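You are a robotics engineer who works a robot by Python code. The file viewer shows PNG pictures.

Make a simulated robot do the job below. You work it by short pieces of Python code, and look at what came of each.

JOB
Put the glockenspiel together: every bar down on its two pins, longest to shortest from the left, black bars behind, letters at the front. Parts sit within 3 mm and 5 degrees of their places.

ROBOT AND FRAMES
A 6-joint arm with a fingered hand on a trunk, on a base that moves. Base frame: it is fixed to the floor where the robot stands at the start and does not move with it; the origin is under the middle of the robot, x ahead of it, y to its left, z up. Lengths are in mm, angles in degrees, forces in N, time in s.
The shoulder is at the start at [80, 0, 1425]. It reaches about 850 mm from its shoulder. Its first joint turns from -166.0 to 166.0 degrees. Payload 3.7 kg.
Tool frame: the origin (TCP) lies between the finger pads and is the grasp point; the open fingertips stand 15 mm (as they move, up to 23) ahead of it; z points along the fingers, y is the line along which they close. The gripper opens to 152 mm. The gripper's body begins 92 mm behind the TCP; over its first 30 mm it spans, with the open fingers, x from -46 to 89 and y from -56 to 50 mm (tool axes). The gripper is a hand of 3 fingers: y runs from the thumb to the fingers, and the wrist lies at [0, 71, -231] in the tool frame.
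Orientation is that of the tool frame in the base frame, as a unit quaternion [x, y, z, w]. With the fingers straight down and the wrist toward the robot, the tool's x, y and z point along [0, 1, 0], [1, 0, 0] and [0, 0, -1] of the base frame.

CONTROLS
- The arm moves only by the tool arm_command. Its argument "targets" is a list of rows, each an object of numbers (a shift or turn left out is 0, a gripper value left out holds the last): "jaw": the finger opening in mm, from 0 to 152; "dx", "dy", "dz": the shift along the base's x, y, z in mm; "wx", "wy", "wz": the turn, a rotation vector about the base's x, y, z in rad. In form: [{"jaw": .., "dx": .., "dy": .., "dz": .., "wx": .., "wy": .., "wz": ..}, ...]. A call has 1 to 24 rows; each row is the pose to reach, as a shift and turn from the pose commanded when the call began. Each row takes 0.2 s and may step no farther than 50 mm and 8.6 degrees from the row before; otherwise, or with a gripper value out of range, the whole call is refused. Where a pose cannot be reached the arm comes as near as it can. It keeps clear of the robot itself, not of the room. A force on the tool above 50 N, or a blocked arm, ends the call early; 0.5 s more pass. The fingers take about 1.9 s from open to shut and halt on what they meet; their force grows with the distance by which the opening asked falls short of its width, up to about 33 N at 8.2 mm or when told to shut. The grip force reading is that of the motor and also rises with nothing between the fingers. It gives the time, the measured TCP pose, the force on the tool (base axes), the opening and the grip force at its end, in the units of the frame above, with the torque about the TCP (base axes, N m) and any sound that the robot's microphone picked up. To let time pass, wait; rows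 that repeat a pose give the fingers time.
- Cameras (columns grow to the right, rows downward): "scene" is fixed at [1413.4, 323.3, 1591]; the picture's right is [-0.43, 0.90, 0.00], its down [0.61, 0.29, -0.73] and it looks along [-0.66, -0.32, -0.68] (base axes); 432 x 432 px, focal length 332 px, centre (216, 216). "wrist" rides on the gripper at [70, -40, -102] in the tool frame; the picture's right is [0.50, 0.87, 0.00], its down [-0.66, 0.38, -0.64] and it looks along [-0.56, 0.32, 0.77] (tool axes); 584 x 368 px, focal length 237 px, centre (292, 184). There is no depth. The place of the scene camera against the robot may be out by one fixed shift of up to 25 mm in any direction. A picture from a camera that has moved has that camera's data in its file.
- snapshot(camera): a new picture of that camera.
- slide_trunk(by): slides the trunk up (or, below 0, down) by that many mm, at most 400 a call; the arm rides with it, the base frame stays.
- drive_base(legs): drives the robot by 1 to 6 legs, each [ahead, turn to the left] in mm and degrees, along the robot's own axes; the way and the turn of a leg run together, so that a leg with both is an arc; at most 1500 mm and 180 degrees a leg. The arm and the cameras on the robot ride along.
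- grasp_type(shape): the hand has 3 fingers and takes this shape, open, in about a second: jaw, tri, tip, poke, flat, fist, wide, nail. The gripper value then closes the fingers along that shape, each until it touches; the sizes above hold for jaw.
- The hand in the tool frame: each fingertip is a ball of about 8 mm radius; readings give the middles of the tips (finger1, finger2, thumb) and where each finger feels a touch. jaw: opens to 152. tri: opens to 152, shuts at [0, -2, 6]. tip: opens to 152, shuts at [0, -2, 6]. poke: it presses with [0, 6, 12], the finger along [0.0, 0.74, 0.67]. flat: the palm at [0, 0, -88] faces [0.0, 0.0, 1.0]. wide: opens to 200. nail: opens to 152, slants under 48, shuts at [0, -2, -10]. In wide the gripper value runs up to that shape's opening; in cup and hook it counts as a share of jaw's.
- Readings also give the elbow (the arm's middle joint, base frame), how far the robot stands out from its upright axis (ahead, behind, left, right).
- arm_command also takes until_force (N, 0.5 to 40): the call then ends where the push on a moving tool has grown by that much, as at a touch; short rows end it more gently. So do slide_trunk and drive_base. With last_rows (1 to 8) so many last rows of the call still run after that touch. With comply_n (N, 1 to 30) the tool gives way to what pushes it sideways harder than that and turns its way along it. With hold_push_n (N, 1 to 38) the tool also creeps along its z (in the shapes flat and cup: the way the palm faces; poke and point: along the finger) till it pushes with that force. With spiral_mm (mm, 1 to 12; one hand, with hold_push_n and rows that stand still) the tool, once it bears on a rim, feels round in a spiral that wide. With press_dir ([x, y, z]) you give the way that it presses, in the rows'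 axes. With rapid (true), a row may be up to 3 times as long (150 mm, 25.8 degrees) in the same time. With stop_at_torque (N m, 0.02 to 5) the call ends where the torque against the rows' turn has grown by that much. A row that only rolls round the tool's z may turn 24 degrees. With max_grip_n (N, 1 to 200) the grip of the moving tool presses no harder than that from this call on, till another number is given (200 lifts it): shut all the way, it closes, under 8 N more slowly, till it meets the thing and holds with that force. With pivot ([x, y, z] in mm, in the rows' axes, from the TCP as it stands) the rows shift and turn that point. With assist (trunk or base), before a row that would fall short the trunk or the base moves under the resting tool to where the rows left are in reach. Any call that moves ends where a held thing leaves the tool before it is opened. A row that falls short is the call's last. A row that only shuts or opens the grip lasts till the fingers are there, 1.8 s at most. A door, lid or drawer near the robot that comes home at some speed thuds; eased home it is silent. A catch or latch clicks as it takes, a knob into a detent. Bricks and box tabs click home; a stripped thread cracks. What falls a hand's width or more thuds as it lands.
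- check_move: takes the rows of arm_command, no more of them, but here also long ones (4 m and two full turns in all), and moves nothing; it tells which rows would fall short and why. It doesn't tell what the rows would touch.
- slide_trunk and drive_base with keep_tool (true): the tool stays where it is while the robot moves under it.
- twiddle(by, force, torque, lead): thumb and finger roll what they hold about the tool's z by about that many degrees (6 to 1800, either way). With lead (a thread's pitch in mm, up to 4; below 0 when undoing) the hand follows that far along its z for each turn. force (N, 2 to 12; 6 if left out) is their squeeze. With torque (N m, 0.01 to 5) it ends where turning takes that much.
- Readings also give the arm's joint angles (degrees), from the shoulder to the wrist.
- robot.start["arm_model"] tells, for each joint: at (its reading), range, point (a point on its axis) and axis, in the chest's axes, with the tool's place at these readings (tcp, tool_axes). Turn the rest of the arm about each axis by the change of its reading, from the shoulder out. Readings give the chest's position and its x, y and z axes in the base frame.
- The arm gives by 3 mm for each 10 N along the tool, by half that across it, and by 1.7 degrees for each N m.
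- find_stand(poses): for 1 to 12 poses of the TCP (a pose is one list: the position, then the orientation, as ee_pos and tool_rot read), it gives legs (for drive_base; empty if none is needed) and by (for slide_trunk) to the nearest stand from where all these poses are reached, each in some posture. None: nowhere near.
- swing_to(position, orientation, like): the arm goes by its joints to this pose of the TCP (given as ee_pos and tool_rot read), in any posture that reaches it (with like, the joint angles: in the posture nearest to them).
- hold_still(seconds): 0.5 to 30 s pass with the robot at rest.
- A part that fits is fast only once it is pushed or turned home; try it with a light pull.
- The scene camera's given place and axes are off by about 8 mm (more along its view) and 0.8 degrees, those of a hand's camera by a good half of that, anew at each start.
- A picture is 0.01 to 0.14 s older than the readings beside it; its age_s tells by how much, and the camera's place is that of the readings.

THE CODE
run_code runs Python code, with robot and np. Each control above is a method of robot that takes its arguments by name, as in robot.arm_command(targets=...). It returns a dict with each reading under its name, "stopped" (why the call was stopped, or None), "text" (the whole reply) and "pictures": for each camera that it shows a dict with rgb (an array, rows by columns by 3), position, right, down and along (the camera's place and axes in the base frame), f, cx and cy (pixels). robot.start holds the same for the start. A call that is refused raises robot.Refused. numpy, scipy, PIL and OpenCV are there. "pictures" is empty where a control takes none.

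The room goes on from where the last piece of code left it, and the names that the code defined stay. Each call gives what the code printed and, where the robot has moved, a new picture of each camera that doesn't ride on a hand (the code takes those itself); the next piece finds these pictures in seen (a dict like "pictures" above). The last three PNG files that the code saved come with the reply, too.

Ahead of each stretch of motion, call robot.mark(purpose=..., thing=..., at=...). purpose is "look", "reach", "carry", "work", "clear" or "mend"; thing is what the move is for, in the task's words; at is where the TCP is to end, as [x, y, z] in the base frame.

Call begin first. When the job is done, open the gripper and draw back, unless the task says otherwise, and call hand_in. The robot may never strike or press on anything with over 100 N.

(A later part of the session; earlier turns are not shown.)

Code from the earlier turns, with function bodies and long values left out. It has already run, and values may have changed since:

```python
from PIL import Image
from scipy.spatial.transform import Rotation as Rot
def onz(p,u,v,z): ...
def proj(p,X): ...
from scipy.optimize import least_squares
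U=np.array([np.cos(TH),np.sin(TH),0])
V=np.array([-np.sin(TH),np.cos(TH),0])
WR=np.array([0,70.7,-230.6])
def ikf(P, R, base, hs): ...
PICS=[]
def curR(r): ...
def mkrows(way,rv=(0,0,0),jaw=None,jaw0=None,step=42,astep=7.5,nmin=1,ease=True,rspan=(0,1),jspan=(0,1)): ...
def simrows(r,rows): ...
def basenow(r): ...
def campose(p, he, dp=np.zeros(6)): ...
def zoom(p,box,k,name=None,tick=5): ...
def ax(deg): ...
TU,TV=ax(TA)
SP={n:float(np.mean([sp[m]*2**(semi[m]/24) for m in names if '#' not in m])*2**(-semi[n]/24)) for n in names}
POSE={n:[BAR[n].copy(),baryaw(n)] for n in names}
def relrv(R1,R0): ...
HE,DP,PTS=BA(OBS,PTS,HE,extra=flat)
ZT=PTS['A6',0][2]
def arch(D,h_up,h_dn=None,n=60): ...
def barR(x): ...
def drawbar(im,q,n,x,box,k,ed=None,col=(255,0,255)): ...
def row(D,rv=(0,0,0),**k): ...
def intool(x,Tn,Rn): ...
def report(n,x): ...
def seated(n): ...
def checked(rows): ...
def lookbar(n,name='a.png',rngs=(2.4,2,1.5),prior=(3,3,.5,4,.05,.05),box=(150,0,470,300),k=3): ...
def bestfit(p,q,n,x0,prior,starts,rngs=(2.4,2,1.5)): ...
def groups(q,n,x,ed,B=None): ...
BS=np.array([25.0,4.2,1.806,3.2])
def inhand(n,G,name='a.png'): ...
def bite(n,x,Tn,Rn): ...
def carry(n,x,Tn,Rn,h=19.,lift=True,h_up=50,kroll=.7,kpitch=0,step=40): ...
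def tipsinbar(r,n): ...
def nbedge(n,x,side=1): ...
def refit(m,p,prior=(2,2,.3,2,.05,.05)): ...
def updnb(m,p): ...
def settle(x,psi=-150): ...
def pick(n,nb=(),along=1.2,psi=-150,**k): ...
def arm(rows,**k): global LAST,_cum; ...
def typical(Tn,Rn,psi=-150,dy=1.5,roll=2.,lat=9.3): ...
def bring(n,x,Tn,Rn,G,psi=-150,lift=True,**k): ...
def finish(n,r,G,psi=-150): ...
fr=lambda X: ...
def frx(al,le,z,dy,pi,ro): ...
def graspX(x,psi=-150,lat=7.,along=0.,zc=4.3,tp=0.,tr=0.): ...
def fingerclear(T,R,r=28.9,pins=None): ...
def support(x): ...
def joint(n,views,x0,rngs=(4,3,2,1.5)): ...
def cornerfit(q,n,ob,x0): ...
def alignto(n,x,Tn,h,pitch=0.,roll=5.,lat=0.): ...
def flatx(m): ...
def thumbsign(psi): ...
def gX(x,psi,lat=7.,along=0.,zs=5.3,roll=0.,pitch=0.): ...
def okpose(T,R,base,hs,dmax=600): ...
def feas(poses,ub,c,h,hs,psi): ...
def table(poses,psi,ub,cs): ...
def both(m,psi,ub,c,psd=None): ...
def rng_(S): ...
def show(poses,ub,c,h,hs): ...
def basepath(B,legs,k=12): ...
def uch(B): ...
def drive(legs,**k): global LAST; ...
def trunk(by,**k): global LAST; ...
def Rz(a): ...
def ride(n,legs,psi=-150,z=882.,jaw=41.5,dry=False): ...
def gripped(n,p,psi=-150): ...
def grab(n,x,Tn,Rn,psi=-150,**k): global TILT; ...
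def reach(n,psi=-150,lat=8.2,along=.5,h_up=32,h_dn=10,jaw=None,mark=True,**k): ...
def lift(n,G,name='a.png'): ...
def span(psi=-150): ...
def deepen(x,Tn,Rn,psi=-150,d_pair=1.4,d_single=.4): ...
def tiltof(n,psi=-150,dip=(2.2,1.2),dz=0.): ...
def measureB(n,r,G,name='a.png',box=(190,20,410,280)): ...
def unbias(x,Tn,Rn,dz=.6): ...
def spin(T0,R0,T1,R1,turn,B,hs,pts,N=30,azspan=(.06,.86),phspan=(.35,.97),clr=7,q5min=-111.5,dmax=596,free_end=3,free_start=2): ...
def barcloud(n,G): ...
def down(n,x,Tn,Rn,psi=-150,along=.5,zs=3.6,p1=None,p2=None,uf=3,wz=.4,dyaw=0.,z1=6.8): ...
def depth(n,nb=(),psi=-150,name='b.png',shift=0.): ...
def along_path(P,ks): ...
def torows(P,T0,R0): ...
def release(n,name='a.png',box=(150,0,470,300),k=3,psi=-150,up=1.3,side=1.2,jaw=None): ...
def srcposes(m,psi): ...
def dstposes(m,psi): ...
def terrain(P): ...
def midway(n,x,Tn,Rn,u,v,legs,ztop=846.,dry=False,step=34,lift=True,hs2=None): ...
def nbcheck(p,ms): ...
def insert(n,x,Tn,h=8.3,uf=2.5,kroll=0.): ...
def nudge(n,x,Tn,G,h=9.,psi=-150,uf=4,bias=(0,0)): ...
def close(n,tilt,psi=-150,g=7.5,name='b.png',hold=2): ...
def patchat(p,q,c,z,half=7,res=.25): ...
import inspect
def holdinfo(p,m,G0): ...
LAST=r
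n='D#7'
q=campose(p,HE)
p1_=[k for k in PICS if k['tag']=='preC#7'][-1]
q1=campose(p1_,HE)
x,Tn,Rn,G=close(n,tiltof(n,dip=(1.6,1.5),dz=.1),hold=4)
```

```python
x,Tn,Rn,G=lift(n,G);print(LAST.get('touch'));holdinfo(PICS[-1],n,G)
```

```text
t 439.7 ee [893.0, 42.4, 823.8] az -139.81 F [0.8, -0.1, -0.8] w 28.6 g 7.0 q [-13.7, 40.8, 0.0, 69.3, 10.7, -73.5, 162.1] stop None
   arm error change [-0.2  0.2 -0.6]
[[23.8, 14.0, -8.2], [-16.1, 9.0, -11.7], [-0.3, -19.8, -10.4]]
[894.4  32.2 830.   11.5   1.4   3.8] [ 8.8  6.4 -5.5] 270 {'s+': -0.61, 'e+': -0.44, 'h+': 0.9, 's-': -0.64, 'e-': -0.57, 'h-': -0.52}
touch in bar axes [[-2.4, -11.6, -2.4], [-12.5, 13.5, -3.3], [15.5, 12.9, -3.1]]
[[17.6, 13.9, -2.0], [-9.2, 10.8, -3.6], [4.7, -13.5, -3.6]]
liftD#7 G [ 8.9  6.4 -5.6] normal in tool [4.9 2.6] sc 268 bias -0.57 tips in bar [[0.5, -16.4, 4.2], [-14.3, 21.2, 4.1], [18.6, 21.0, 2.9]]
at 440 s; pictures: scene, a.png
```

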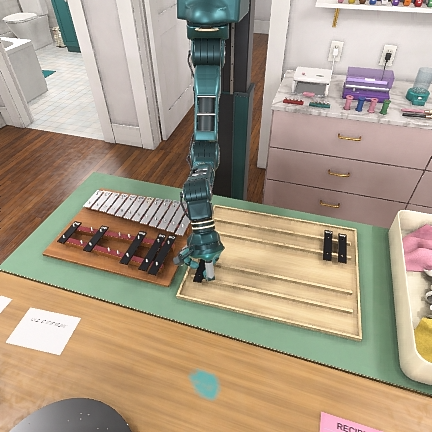

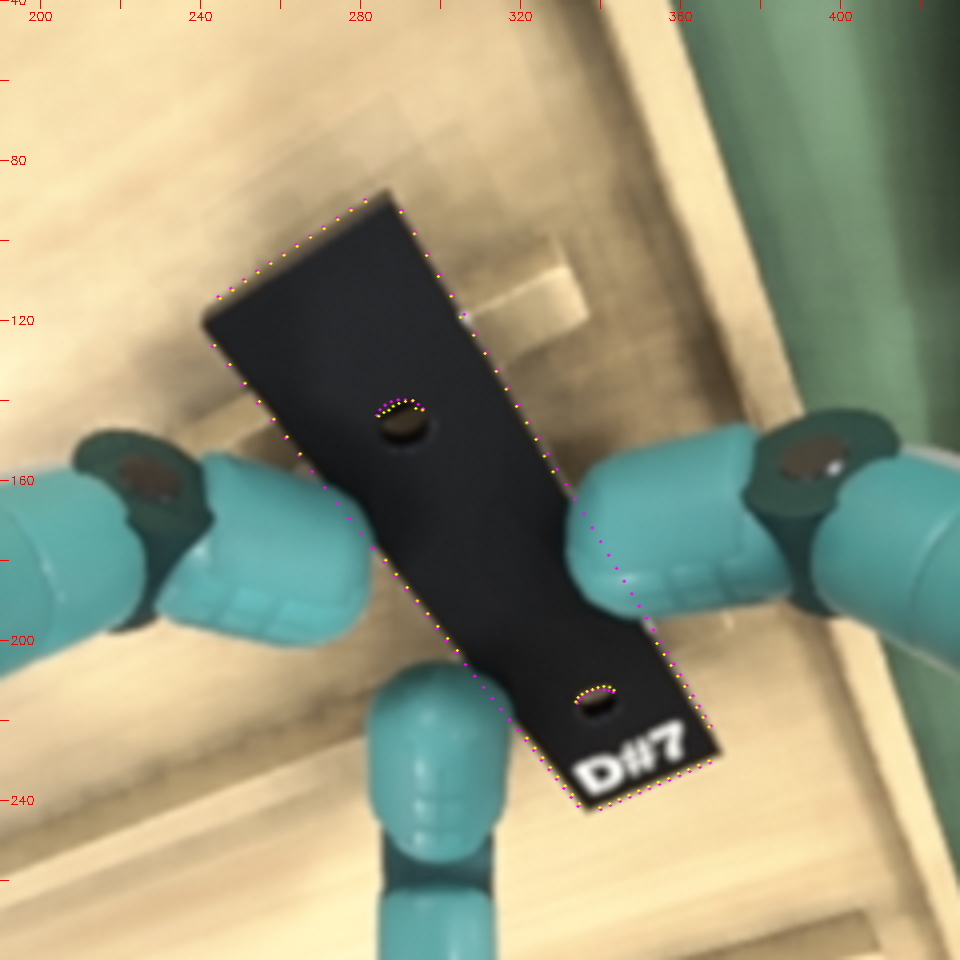

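```python
r=carry(n,x,Tn,Rn,kroll=0,kpitch=1,lift=False,step=34,h_up=46)
x,Tn,Rn,x2=measureB(n,r,G)
```

```text
t 443.0 ee [940.1, -331.8, 855.4] az -143.5 F [-0.2, 1.0, -0.7] w 28.6 g 7.5 q [28.0, 49.2, 0.0, 59.0, 30.8, -83.8, 126.8] stop None
   arm error change [ 0.3  1.3 -0.1]
[[23.8, 14.0, -8.2], [-16.1, 9.0, -11.7], [0.3, -19.8, -11.3]] [[18.6, 14.1, -1.4], [-9.5, 8.9, -2.2], [5.1, -13.8, -3.8]]
pins 2 3 dp [ 0.01 -0.17  0.98] [-0.03  0.   -0.08] med 0.12
yaw err -0.23 pitch 0.3 roll 3.5 | pin minus hole (along,left,height): [[-0.6, -0.81, 19.6], [-0.6, -0.59, 19.3]]
  edge fit shift [ 0.3  0.2  1.   0.1 -0.3  0.8] score 229 bias -0.58 yaw err -0.13 pitch -0.1 roll 4.3 | pin minus hole (along,left,height): [[-0.98, -0.94, 20.4], [-0.98, -0.81, 20.4]]
at 443 s; pictures: scene, a.png
```

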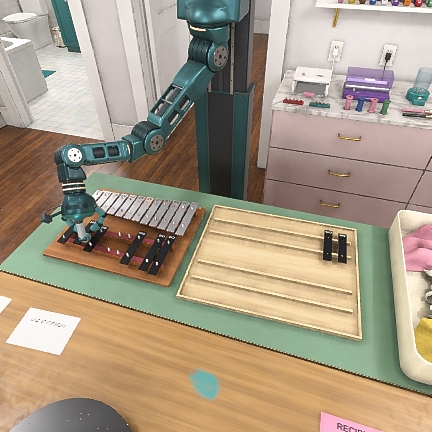

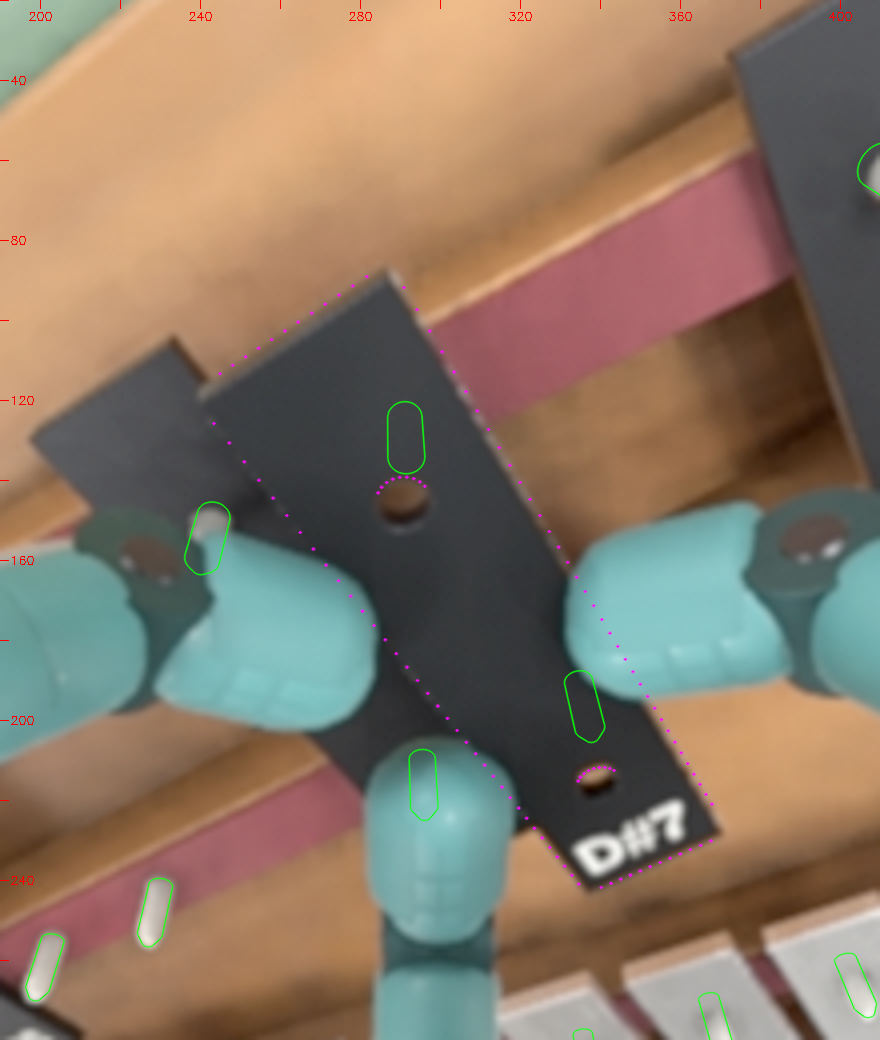

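```python
x=unbias((x+x2)/2,Tn,Rn,.7);G=intool(x,Tn,Rn);report(n,x)
r=insert(n,x,Tn,h=8.8,uf=3.2)
x,Tn,Rn,x2=measureB(n,r,G)
```

```text
yaw err -0.18 pitch 0.1 roll 3.9 | pin minus hole (along,left,height): [[-0.28, -1.08, 19.3], [-0.28, -0.9, 19.2]]
insert [ -0.2  -1.  -10.4] [ 0.  -0.1  0.2]
t 444.5 ee [940.3, -333.3, 844.5] az -143.5 F [-0.2, 0.8, -0.6] w 28.6 g 7.9 q [28.2, 48.7, 0.0, 57.7, 31.0, -82.3, 125.7] stop None
   arm error change [ 0.4 -0.5 -0.5]
[[17.5, 14.5, -0.4], [-8.9, 10.4, -2.1], [4.4, -14.6, -4.1]]
pins 4 2 dp [-0.48  0.42  0.95] [-0.03 -0.01 -0.01] med 0.13
yaw err -0.11 pitch 0.1 roll 3.9 | pin minus hole (along,left,height): [[0.93, 0.06, 8.8], [0.93, 0.17, 8.7]]
  edge fit shift [ 0.6 -0.2  0.7  0.1 -0.3 -0. ] score 230 bias -0.46 yaw err -0.02 pitch -0.2 roll 3.8 | pin minus hole (along,left,height): [[0.33, 0.34, 9.3], [0.33, 0.36, 9.5]]
at 444 s; pictures: scene, a.png
```

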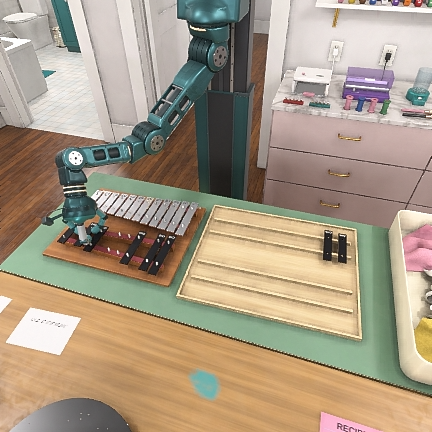

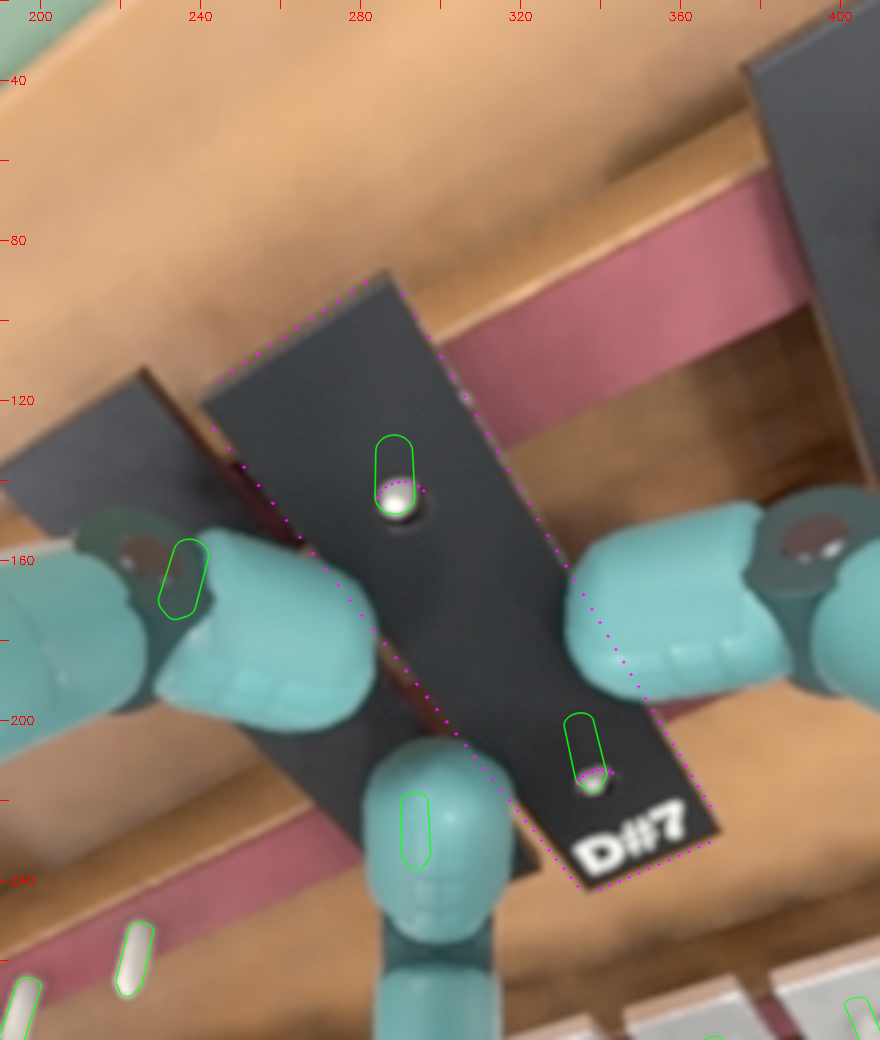

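```python
xs=release(n,up=1.8,jaw=39.5)
```

```text
t 446.0 ee [939.2, -334.4, 847.0] az -143.5 F [1.1, -0.2, 0.0] w 38.7 g 0.1 q [28.3, 48.9, 0.0, 57.7, 31.0, -82.6, 125.7] stop None
   arm error change [-1.3  0.1  0.7]
39.5 [[24.8, 14.3, -10.2], [-25.3, 14.3, -9.5], [-0.1, -27.8, -9.3]] None
pins 3 2 dp [0.15 0.48 0.35] [ 0.01  0.01 -0.05] med 0.13
SEATED? D#7 score 265 yaw err -0.05 pitch -0.1 roll -0.9 | pin minus hole (along,left,height): [[0.51, -0.26, 0.4], [0.51, -0.21, 0.5]]
at 446 s; pictures: scene, a.png
```

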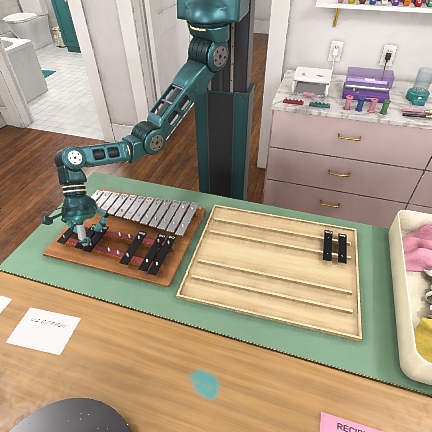

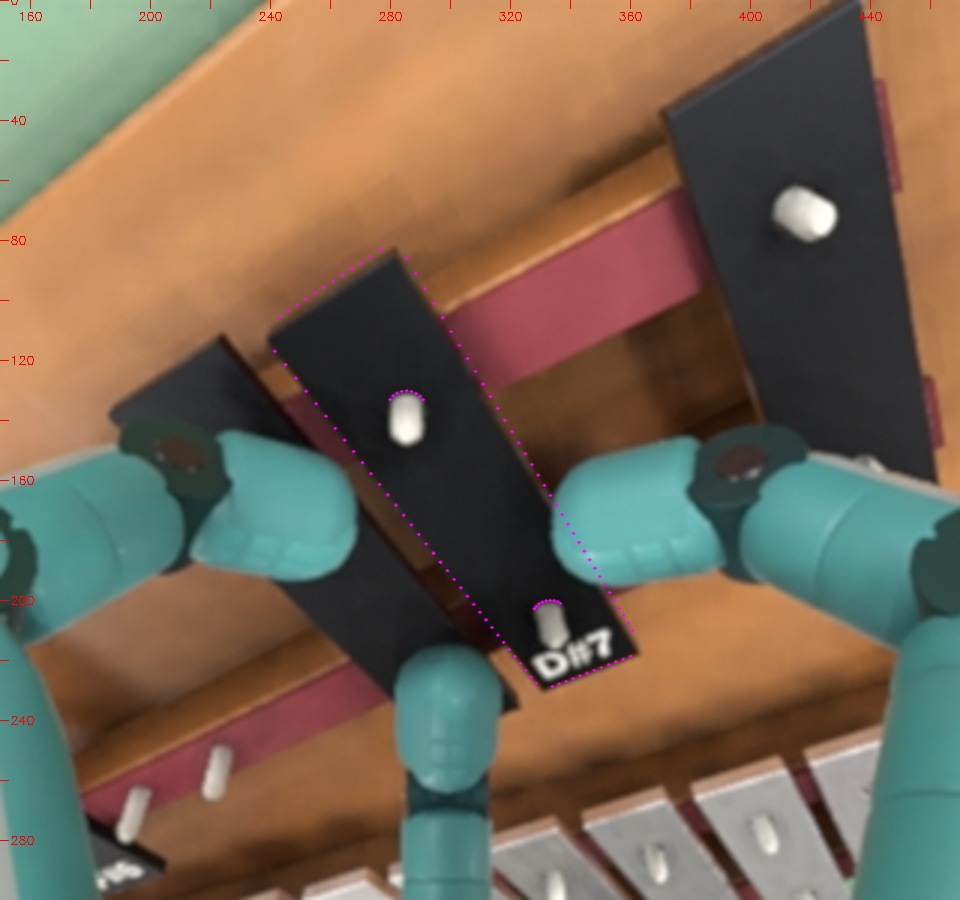

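```python
u_,c_,h_=uch(basenow(LAST)[0]);print(u_,c_,h_,basenow(LAST))
for m in ['G#6','A#6']:
    print(m,POSE[m],POSE[m][0]@U,POSE[m][0]@V,seated(m)[:3]@U,seated(m)[:3]@V)
    for hs_ in (1237,1220,1205,1190):
        print(hs_,'src',show(srcposes(m,-90),u_,c_,h_,hs_));print('     dst',show(dstposes(m,-90),u_,c_,h_,hs_))
print(LAST['text'])
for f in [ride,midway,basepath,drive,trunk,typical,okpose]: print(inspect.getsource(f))
```

```text
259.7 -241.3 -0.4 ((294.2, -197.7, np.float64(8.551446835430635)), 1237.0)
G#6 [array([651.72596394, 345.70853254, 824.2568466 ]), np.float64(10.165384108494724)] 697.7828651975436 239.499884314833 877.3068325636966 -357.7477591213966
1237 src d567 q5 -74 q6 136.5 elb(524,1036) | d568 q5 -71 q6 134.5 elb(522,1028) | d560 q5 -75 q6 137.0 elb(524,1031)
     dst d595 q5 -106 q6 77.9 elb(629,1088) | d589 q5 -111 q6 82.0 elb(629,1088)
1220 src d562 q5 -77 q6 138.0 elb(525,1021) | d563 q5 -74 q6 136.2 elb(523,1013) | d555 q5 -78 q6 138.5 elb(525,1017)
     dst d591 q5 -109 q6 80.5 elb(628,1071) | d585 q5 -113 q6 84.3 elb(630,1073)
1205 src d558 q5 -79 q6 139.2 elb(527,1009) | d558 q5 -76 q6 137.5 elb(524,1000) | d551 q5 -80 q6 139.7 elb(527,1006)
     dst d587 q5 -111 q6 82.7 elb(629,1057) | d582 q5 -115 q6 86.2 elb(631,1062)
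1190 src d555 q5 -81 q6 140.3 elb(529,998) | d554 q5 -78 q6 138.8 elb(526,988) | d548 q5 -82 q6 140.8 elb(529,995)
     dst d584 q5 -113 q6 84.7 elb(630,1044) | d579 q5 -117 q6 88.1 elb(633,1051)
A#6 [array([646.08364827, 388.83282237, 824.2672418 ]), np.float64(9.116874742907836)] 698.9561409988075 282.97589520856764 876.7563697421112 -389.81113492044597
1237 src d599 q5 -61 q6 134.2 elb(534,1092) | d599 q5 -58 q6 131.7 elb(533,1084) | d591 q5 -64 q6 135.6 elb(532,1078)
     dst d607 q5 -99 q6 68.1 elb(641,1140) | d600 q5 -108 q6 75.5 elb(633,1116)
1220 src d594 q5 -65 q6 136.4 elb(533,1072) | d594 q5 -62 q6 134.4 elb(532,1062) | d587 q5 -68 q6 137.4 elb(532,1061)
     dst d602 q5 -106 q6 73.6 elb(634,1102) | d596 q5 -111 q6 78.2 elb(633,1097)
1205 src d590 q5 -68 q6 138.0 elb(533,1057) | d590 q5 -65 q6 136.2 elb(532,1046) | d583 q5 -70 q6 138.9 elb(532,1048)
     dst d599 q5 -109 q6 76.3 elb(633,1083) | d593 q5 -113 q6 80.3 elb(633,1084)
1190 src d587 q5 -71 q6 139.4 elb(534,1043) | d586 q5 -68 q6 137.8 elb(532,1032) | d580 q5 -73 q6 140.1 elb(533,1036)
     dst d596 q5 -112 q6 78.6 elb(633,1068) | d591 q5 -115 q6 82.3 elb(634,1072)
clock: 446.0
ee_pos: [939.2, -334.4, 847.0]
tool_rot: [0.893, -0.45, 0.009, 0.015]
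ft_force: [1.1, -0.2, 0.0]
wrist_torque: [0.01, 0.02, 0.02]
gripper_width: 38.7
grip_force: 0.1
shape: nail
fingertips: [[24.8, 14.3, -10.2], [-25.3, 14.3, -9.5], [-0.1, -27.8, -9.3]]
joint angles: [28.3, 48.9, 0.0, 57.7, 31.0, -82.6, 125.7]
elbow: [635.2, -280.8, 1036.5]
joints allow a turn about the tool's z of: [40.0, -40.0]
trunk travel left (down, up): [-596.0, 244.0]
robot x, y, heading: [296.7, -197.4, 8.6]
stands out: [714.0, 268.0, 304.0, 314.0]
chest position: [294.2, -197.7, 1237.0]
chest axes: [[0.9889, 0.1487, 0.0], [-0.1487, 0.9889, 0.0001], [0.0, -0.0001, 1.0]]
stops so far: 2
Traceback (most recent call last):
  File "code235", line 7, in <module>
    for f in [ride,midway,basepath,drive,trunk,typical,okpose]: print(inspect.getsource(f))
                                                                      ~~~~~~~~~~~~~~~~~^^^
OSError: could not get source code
at 446 s; pictures: none, as the robot has not moved
```

```python
n='G#6';B,hs=basenow(LAST);Tn,Rn=np.array(LAST['ee_pos']),curR(LAST)
T,R=gX(flatx(n),-90,9.,.3,zs=19+29);D=T-Tn;rv=relrv(R,Rn);print(D.round(1),np.degrees(rv).round(1))
rows=mkrows(arch(D,30,6),rv,step=46,rspan=(.3,.92));print(len(rows));print(simrows(LAST,rows));print(robot.check_move(targets=rows)['text'])
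```

```text
[-285.6  671.3   15.3] [ 1.7  1.2 63.6]
18
[(554, [28, 49, 0, 62, 31, -86, 128]), (527, [25, 44, 0, 74, 29, -91, 134]), (500, [20, 40, 0, 83, 27, -93, 140]), (477, [16, 36, 0, 91, 25, -95, 145]), (456, [11, 33, 0, 97, 22, -96, 150]), (441, [5, 31, 0, 101, 21, -97, 153]), (432, [0, 29, 0, 104, 22, -99, 152]), (427, [-5, 28, 0, 105, 22, -100, 152]), (426, [-10, 28, 0, 105, 23, -100, 152]), (429, [-16, 29, 0, 104, 23, -100, 151]), (437, [-21, 30, 0, 102, 24, -99, 150]), (448, [-26, 31, 0, 99, 25, -98, 149]), (464, [-31, 34, 0, 95, 25, -96, 148]), (483, [-36, 37, 0, 89, 26, -94, 145]), (506, [-40, 40, 0, 81, 27, -91, 142]), (531, [-44, 45, 0, 72, 28, -88, 139]), (552, [-48, 49, 0, 63, 27, -81, 140]), (558, [-49, 49, 0, 60, 27, -79, 139])]
every row is in reach
fingertips at the last pose, as now bent (base frame): [[681.0, 327.0, 872.0], [632.0, 318.0, 872.0], [649.0, 364.0, 871.0]]
at 446 s; pictures: scene
```

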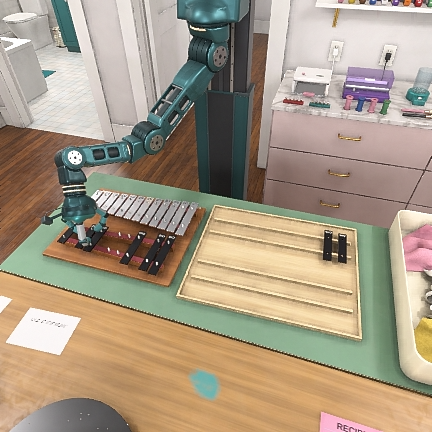

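```python
ok=[okpose(Tn+[w['dx'],w['dy'],w['dz']],Rot.from_rotvec([w['wx'],w['wy'],w['wz']]).as_matrix()@Rn,B,hs) is not None for w in rows];print(ok)
assert all(ok)
robot.mark(purpose='reach',thing='bar G#6',at=(T-[0,0,44]).round().tolist())
r=arm(checked(rows),max_grip_n=200)
if not r['stopped']:
    r=trunk(1208-basenow(LAST)[1]);print(LAST['fingertips'],span(-90))
    x,Tn,Rn=lookbar(n,prior=(5,5,.5,4,.05,.05));p=PICS[-1];q=campose(p,HE);sc,xn=refit('A#6',p,prior=(4,4,.3,3,.05,.05))
    box=(120,0,420,300);z_=drawbar(drawbar(zoom(p,box,3,None,20),q,n,x,box,3),q,'A#6',xn,box,3);a=np.array(z_).astype(float);Image.fromarray((255*(a/255)**.7).astype(np.uint8)).save('a.png')
```

```text
[True, True, True, True, True, True, True, True, True, True, True, True, True, True, True, True, True, True]
t 450.1 ee [654.1, 337.0, 863.0] az -79.45 F [-0.9, 0.6, -0.9] w 38.7 g 0.1 q [-48.4, 49.4, 0.0, 59.7, 27.1, -79.1, 138.6] stop None
   arm error change [0.5 0.1 0.7]
t 451.1 ee [653.9, 337.5, 834.2] az -79.67 F [1.3, -0.3, 0.9] w 38.7 g 0.0 q [-48.3, 49.3, 0.0, 59.6, 27.2, -78.8, 138.4] stop None
   hs 1208.3 None
[[24.8, 14.3, -10.2], [-25.3, 14.3, -9.5], [-0.1, -27.8, -9.3]] 42.22245310160112
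G#6 seen minus map [-0.6  -0.41  0.2  -1.06  0.    0.  ] edges 102 score 301 med 0.17
 neighbour A#6 [ 1.4 -0.7  2.6 -0.2  0.  -0. ] score 154 sd [0.14 0.04 0.3  0.06]
at 451 s; pictures: scene, a.png
```

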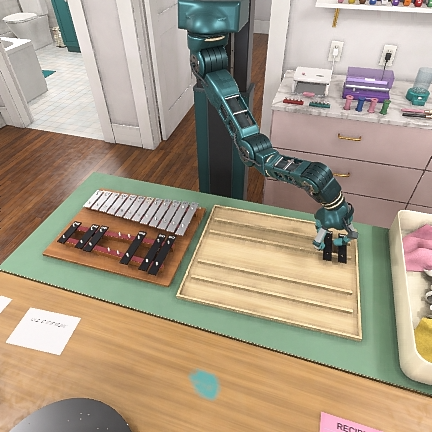

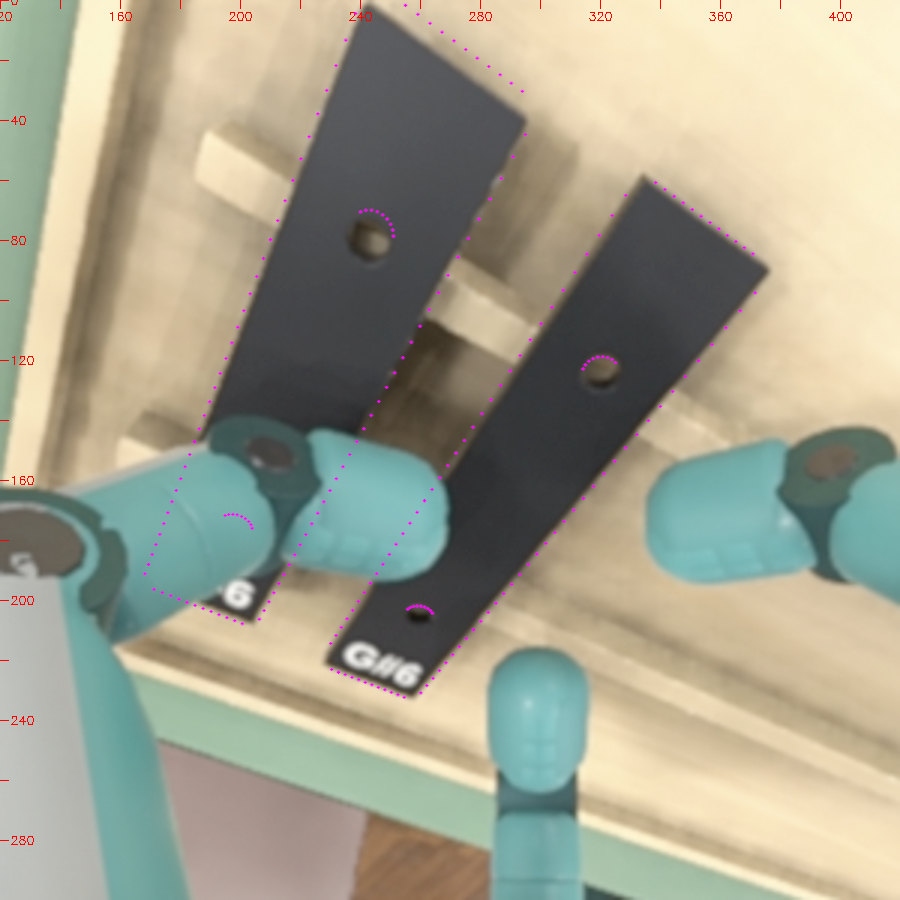

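```python
xa=flatx('A#6');L_=SP['A#6']*BS[2]/2;S_=SP['A#6']/2
M_={'fl':(L_,12.5,0),'fr':(L_,-12.5,0),'h1':(S_,0,0),'nr':(-L_,-12.5,0)};ob={'fl':(241.6,.6),'fr':(295.3,39.9),'h1':(242.6,79.9),'nr':(204.3,206.9)}
s_=least_squares(lambda y:np.concatenate([proj(q,np.r_[y[:2],x[2]]+barR(np.r_[0,0,0,y[2],0,0])@M_[k])-v for k,v in ob.items()]),xa[[0,1,3]]);print(s_.x-xa[[0,1,3]],s_.fun.round(1))
POSE['A#6']=[np.r_[s_.x[:2],ZT],s_.x[2]];print(nbedge(n,x,1),x[:3]@TU,POSE['A#6'][0]@TU)
for px_ in[(272,86),(262,106),(299,110),(186,58),(340,138),(282,205),(280,198)]: print('strip',(lambda X:(round(X@TU,1),round(X@TV,1)))(onz(q,*px_,820.)))
def polar(T0,R0,T1,R1,B,zpass,rmid,N=80,rspan=(.1,.9)):
    "dense TCP way on an arc about the shoulder: the wrist keeps far out, so that joint 5 stays in range"
    sh=np.array([B[0],B[1],0])+80*np.array([np.cos(np.radians(B[2])),np.sin(np.radians(B[2])),0])
    W0=T0+R0@WR;W1=T1+R1@WR;pol=lambda W:(np.hypot(*(W-sh)[:2]),np.arctan2(*(W-sh)[1::-1]));r0,f0=pol(W0);r1,f1=pol(W1)
    Lh=abs(f1-f0)*(r0+r1)/2;w=arch([Lh,0,T1[2]-T0[2]],zpass-T0[2],0,n=N);out=[]
    for s,_,z in w:
        t=s/Lh;rr=r0+(r1-r0)*t+(rmid-(r0+r1)/2)*4*t*(1-t);ph=f0+(f1-f0)*t
        off=R0@WR*(1-t)+R1@WR*t;P=sh+rr*np.array([np.cos(ph),np.sin(ph),0])-off;P[2]=T0[2]+z;out.append(P-T0)
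    return np.array(out),(r0,r1)
B,hs=basenow(LAST)
T0_,R0_=gX(flatx(n),-90,10,0,11,1.6);T1_,R1_=gX(seated(n),-90,10,0,23.5,1.6)
for rm in(520,540,560):
    way,rr=polar(T0_,R0_,T1_,R1_,B,863,rm);rows=mkrows(way,relrv(R1_,R0_),step=40)
    o=[ikf(T0_+[w['dx'],w['dy'],w['dz']],Rot.from_rotvec([w['wx'],w['wy'],w['wz']]).as_matrix()@R0_,B,hs) for w in rows]
    print(rm,np.round(rr),len(rows),'d',[round(k[1]) for k in o[::2]],'q5',[round(k[0][5]) for k in o[::2]],'elbow z',round(min(k[2][2] for k in o)))
print([(round((T0_+[w['dx'],w['dy'],w['dz']])@U),round((T0_+[w['dx'],w['dy'],w['dz']])@V),round(T0_[2]+w['dz'])) for w in rows])
```

```text
[-0.82613236 -0.66238633 -0.39897024] [-0.7 -0.8  1.2  0.5 -0.2  0.2 -0.4  1.5]
(array([30.9287648 , 30.76664288, 30.60452095]), 'A#6') 699.5880371594928 700.9560506991984
strip (np.float64(737.0), np.float64(261.5))
strip (np.float64(725.6), np.float64(261.2))
strip (np.float64(733.7), np.float64(244.0))
strip (np.float64(727.6), np.float64(300.4))
strip (np.float64(731.9), np.float64(216.1))
strip (np.float64(669.2), np.float64(217.6))
strip (np.float64(674.3), np.float64(222.0))
520 [534. 572.] 19 d [551, 538, 532, 530, 532, 537, 547, 559, 574, 586] q5 [-80, -88, -92, -97, -101, -105, -109, -112, -113, -113] elbow z 997
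540 [534. 572.] 19 d [551, 546, 546, 548, 551, 556, 562, 570, 579, 586] q5 [-80, -86, -90, -94, -98, -102, -106, -109, -112, -113] elbow z 1007
560 [534. 572.] 19 d [552, 553, 560, 566, 571, 575, 578, 581, 583, 586] q5 [-80, -85, -87, -90, -94, -98, -102, -106, -111, -113] elbow z 1007
[(700, 228, 842), (721, 212, 863), (751, 185, 863), (778, 157, 863), (803, 126, 863), (825, 94, 863), (846, 59, 863), (863, 24, 863), (877, -13, 863), (889, -51, 863), (898, -89, 863), (904, -129, 863), (907, -168, 863), (907, -208, 863), (905, -247, 863), (899, -286, 863), (890, -325, 863), (880, -359, 861), (877, -367, 855)]
at 451 s; pictures: none, as the robot has not moved
```

```python
box=(250,70,450,270);im=Image.fromarray(np.array(zoom(p,box,5,None,10)));from PIL import ImageDraw
dr=ImageDraw.Draw(im)
for uu,col in((670,'blue'),(729,'blue')):
    for vv in range(120,300,4):
        X=TU*uu+TV*vv;X[2]=820;a,b=proj(q,X);a=(a+.5-box[0])*5;b=(b+.5-box[1])*5;dr.ellipse([a-1.5,b-1.5,a+1.5,b+1.5],fill=col)
a=np.array(im).astype(float);a=np.clip((a-90)*1.6,0,255);Image.fromarray(a.astype(np.uint8)).save('a.png')
```

```text
at 451 s; pictures: a.png
```

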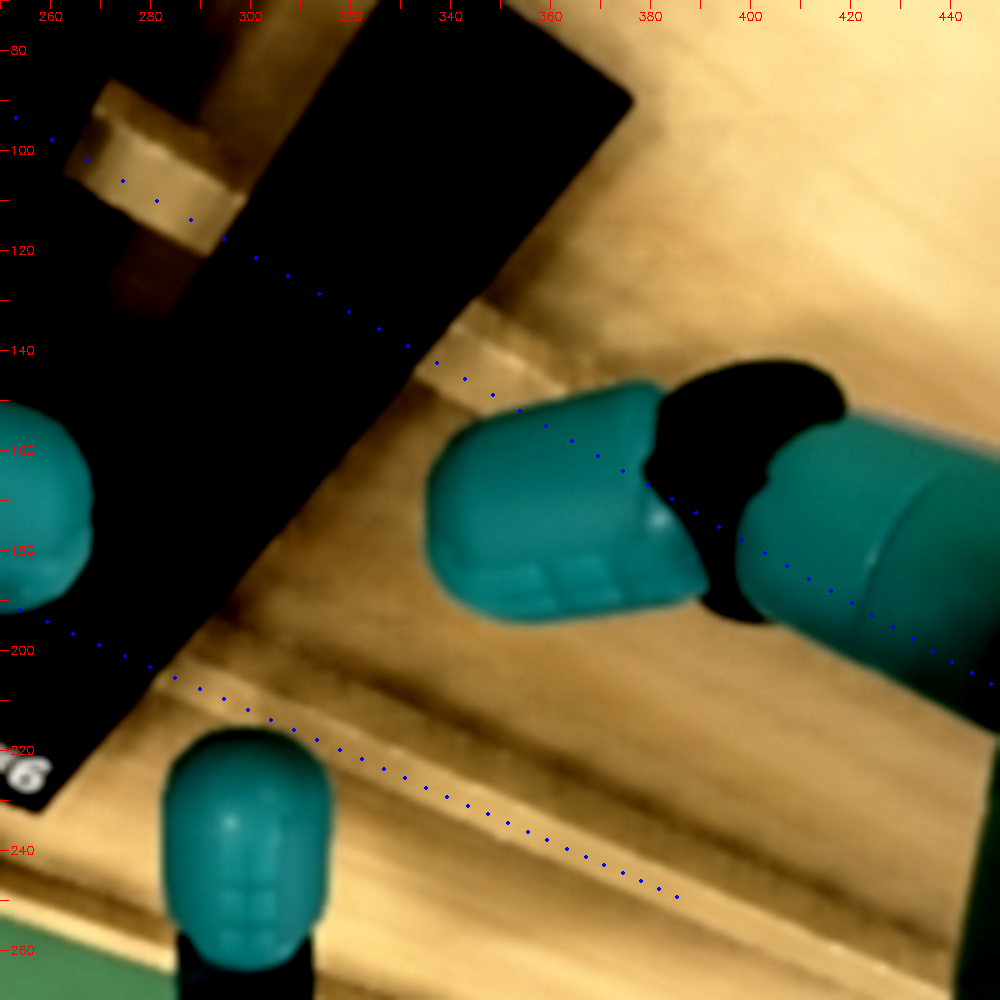

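```python
x=unbias(x,Tn,Rn,x[2]-ZT);sp_=span(-90)
r=down(n,x,Tn,Rn,psi=-90,along=0.,p1=sp_-20.3,p2=sp_-18.0,zs=3.3,wz=0,uf=3.5,dyaw=0.)
x,Tn,Rn=depth(n,psi=-90,shift=-1.,name=None)
p=PICS[-1];q=campose(p,HE);box=(190,20,410,280);Image.fromarray(drawbar(zoom(p,box,4,None,20),q,n,x,box,4)).save('a.png')
```

```text
edge 60.0 pair 21.9 24.2 single -20.3 -18.0 other edge 30.8
t 452.4 ee [653.6, 335.8, 817.1] az -80.48 F [-0.3, 1.6, 2.8] w 38.9 g 0.0 q [-48.6, 48.0, 0.0, 58.9, 26.5, -76.5, 138.5] stop None
   arm error change [ 1.5  0.5 -0.4]
descend [ -1.8  -2.2 -16.7] [-0.3 -0.3 -1.2]
tips [[26.0, -23.9, 3.0], [-24.1, -24.2, 2.3], [0.5, 18.4, 2.2]] touch [None, None, [0.7, 28.3, -1.8]]
  G#6 moved [ 0.8 -1.4 -0.4  0.2  0.   0. ] score 289 z sd 0.17 bias -0.39 ball height 3.1
  tips [[25.4, -23.2, 3.3], [-24.7, -23.4, 2.6], [0.0, 19.1, 2.5]]
at 452 s; pictures: scene, a.png
```

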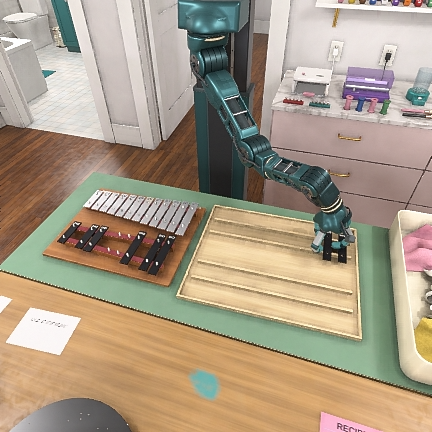

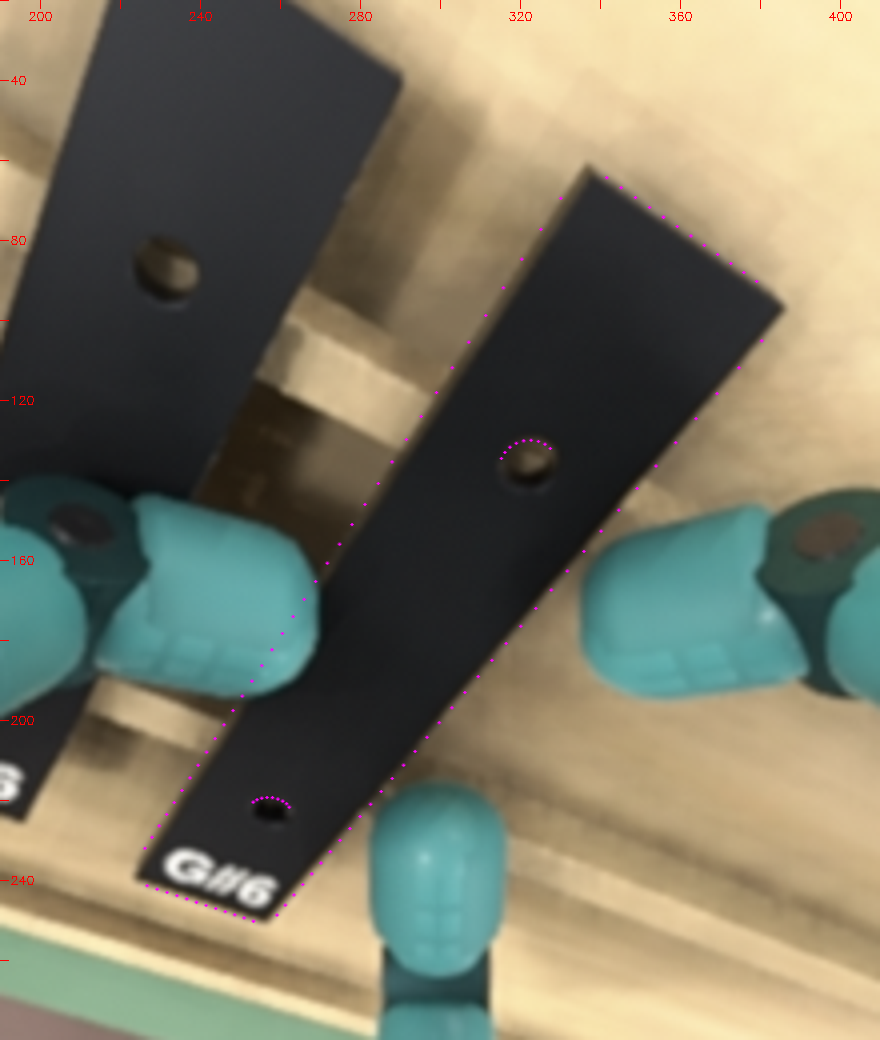

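```python
Dt,rt=tiltof(n,-90,dip=(1.7,0),dz=-.4);rp=ax(POSE[n][1])[1]*np.radians(.5);print(Dt.round(2),np.degrees(rt).round(2))
x,Tn,Rn,G=close(n,(Dt,rt+rp),psi=-90,hold=5);holdinfo(PICS[-1],n,G)
```

```text
[-0.05  0.29 -0.41] [1.68 0.28 0.  ]
t 454.1 ee [653.4, 336.0, 816.7] az -80.6 F [-0.1, -0.4, 2.5] w 29.7 g 5.8 q [-48.0, 47.0, 0.0, 60.3, 27.9, -76.2, 138.2] stop None
   arm error change [-0.2 -0.1  0. ]
tips [[18.3, -18.9, 2.9], [-17.4, -18.7, 3.1], [0.8, 18.9, 3.2]] touch [[14.3, -11.1, -4.8], [-15.6, -10.8, -4.3], [1.8, 14.1, -2.8]]
[[17.9, 10.6, -10.9], [-17.8, 10.4, -10.9], [0.4, -27.2, -10.0]] [[13.9, 3.0, -3.0], [-16.0, 2.7, -3.3], [1.5, -22.2, -4.2]]
gripped: moved by [ 0.5  0.8  0.5  1.4 -0.  -0.7] score 244 in tool [-0.  -9.  -7.3]
touch in bar axes [[13.6, -12.2, -4.8], [-16.3, -11.2, -4.3], [1.8, 13.2, -2.5]]
gripG#6 G [ 0.  -9.1 -7.4] normal in tool [-0.4 -2.4] sc 244 bias -0.65 tips in bar [[17.4, -20.2, 2.6], [-18.2, -19.2, 2.9], [0.8, 18.0, 3.4]]
at 454 s; pictures: scene, b.png
```

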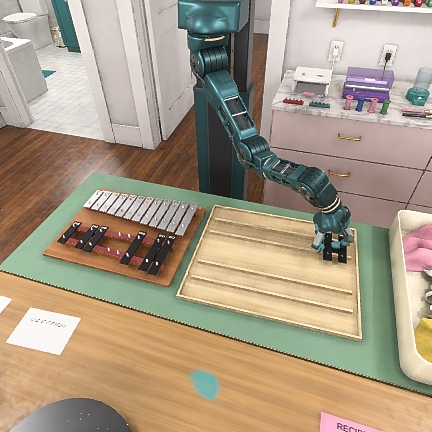

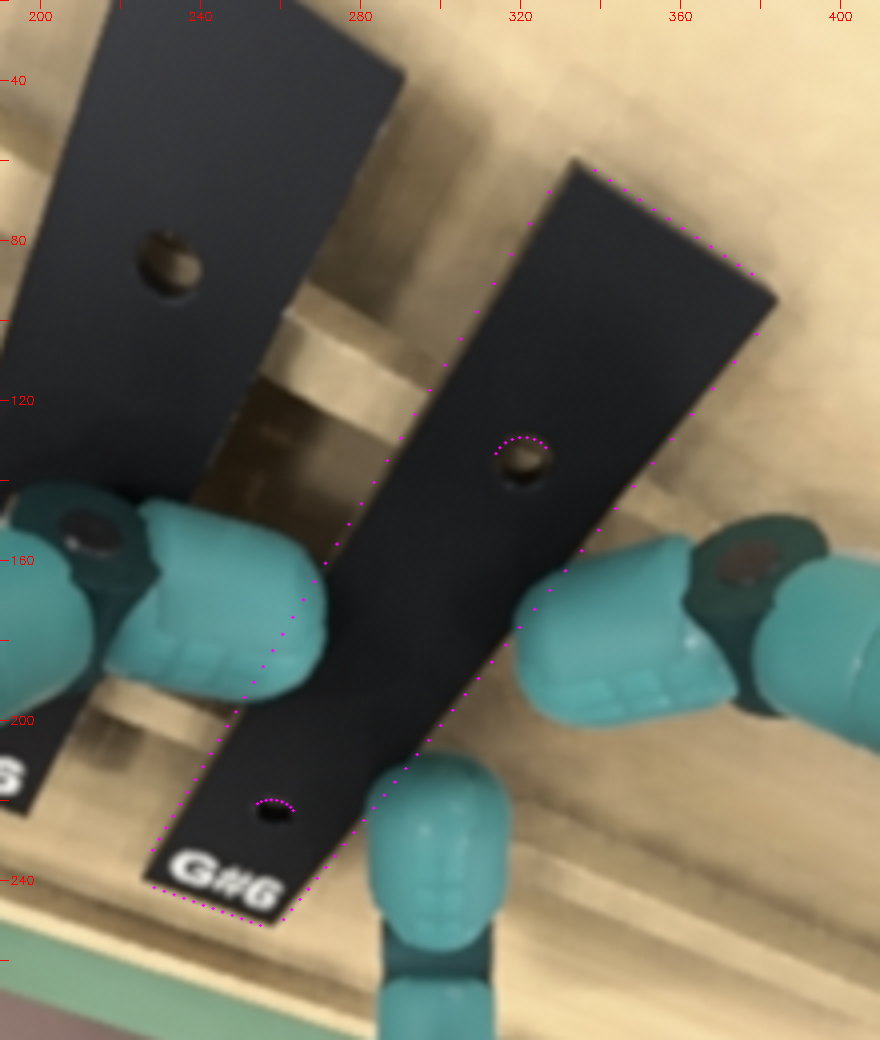

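```python
robot.mark(purpose='carry',thing='bar '+n,at=(seated(n)[:3]+[0,-9,4]).round().tolist())
r=arm([row([0,0,.8]),row([0,0,3.]),row([0,0,7.5])]);print(r['fingertips'],r.get('touch'))
x,Tn,Rn,G=inhand(n,G);holdinfo(PICS[-1],n,G)
```

```text
t 455.2 ee [653.5, 334.5, 823.0] az -80.6 F [-0.2, -0.5, -0.9] w 28.2 g 7.3 q [-48.1, 47.2, 0.0, 61.2, 27.7, -77.2, 138.8] stop None
   arm error change [ 0.1 -1.5 -1.2]
[[17.9, 10.6, -10.9], [-17.5, 10.3, -11.2], [0.4, -26.5, -9.1]] [[13.6, 2.9, -3.1], [-14.0, 2.9, -2.4], [0.6, -22.5, -1.6]]
[651.9 344.2 831.8   9.3   0.6   0.2] [ 0.5 -9.9 -7.8] 244 {'s+': -1.07, 'e+': -0.9, 'h+': -0.73, 's-': -1.01, 'e-': -0.99, 'h-': -0.91}
touch in bar axes [[13.1, -12.6, -5.0], [-14.5, -12.6, -5.8], [0.1, 12.8, -5.9]]
liftG#6 G [ 0.4 -9.8 -7.7] normal in tool [ 0.1 -0.4] sc 237 bias -0.86 tips in bar [[17.5, -20.4, 3.1], [-17.9, -20.1, 3.4], [-0.0, 16.7, 1.5]]
at 455 s; pictures: scene, a.png
```

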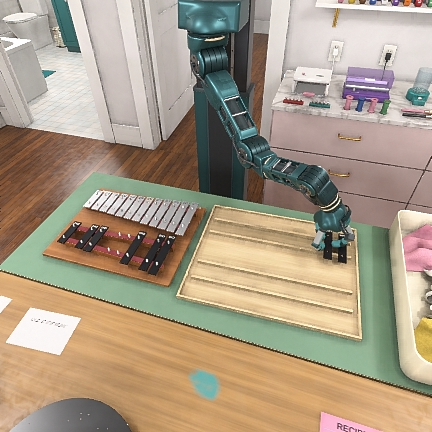

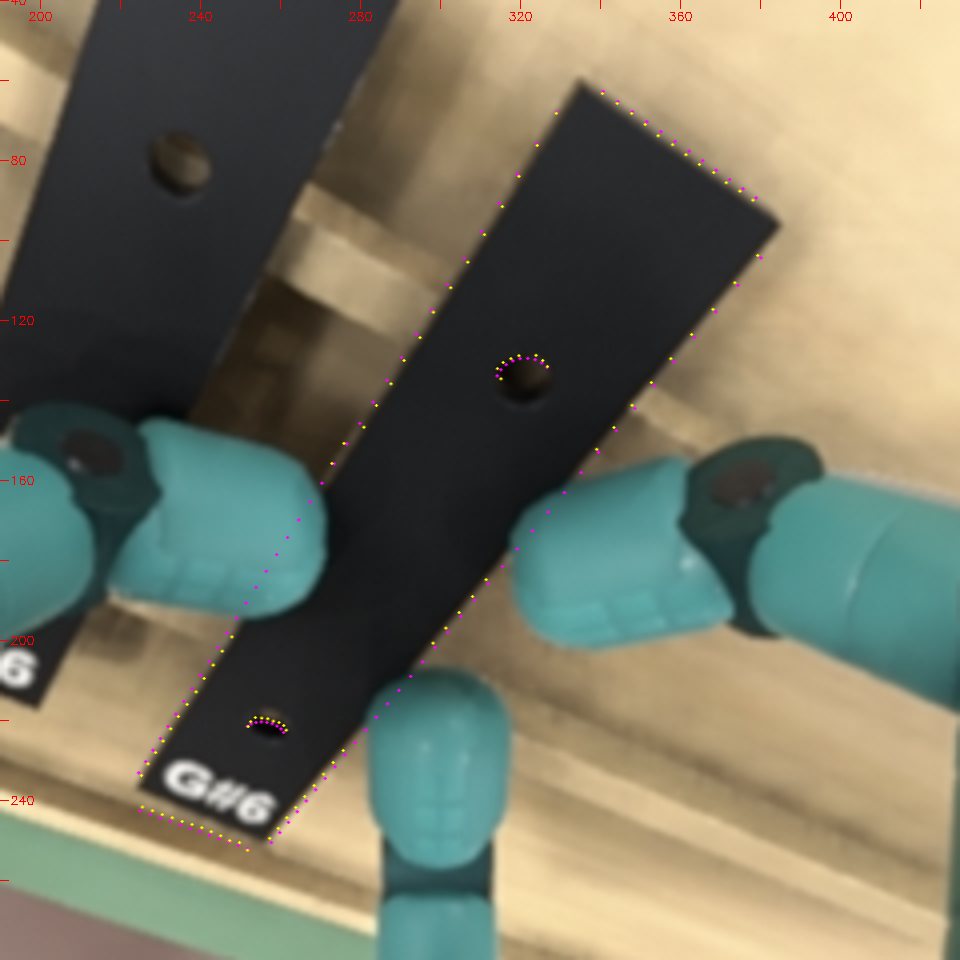

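```python
p=PICS[-1];q=campose(p,HE)
ob={'fl':(335.25,59.75),'fr':(385.25,96.25),'h1':(320.75,135),'h0':(256.75,221.5),'nl':(224.5,237.25),'nr':(257,250.75)};ob={k:(v[0]-.5,v[1]-.5) for k,v in ob.items()}
x1=cornerfit(q,n,ob,x);print(x1.round(1));bite(n,x1,Tn,Rn)
for pr in[(1,1,1,2,2,3),(2,2,2,3,4,5)]:
    sc,x3,ed,sd=bestfit(p,q,n,x1,pr,[(0,0,0,0),(0,0,-1,0)],(2,1.5,1.2));print(x3.round(1),round(sc),sd[6].round(2),groups(q,n,x3,ed));bite(n,x3,Tn,Rn)
    print([(barR(x3).T@(Tn+Rn@t-x3[:3])).round(1).tolist() for t in p['tips']],intool(x3,Tn,Rn)[0].round(1))
box=(190,40,430,280);a=np.array(drawbar(zoom(p,box,4,None,20),q,n,x3,box,4,ed)).astype(float);Image.fromarray((255*(a/255)**.7).astype(np.uint8)).save('a.png')
```

```text
corner fit [-0.2 -0.  -2.5  0.4 -0.8 -3.9] 0.7
[651.7 344.2 829.3   9.7  -0.3  -3.7]
touch in bar axes [[13.2, -12.5, -3.6], [-14.4, -12.3, -3.9], [0.3, 13.0, -2.6]]
[651.6 343.5 829.4   9.5   0.1  -2.9] 254 -0.53 {'s+': -0.61, 'e+': -0.43, 'h+': 0.05, 's-': -0.57, 'e-': -0.5, 'h-': -0.55}
touch in bar axes [[13.5, -11.9, -3.4], [-14.1, -11.8, -3.9], [0.5, 13.5, -2.9]]
[[17.8, -20.2, 3.8], [-17.6, -19.9, 4.3], [0.4, 16.9, 4.9]] [ 0.1 -9.2 -5.5]
[651.6 343.5 829.4   9.5   0.2  -2.8] 254 -0.51 {'s+': -0.58, 'e+': -0.41, 'h+': 0.05, 's-': -0.55, 'e-': -0.49, 'h-': -0.52}
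touch in bar axes [[13.5, -11.9, -3.3], [-14.1, -11.8, -3.9], [0.5, 13.5, -2.8]]
[[17.8, -20.2, 3.8], [-17.6, -19.9, 4.3], [0.4, 17.0, 4.9]] [ 0.1 -9.2 -5.5]
at 455 s; pictures: a.png
```

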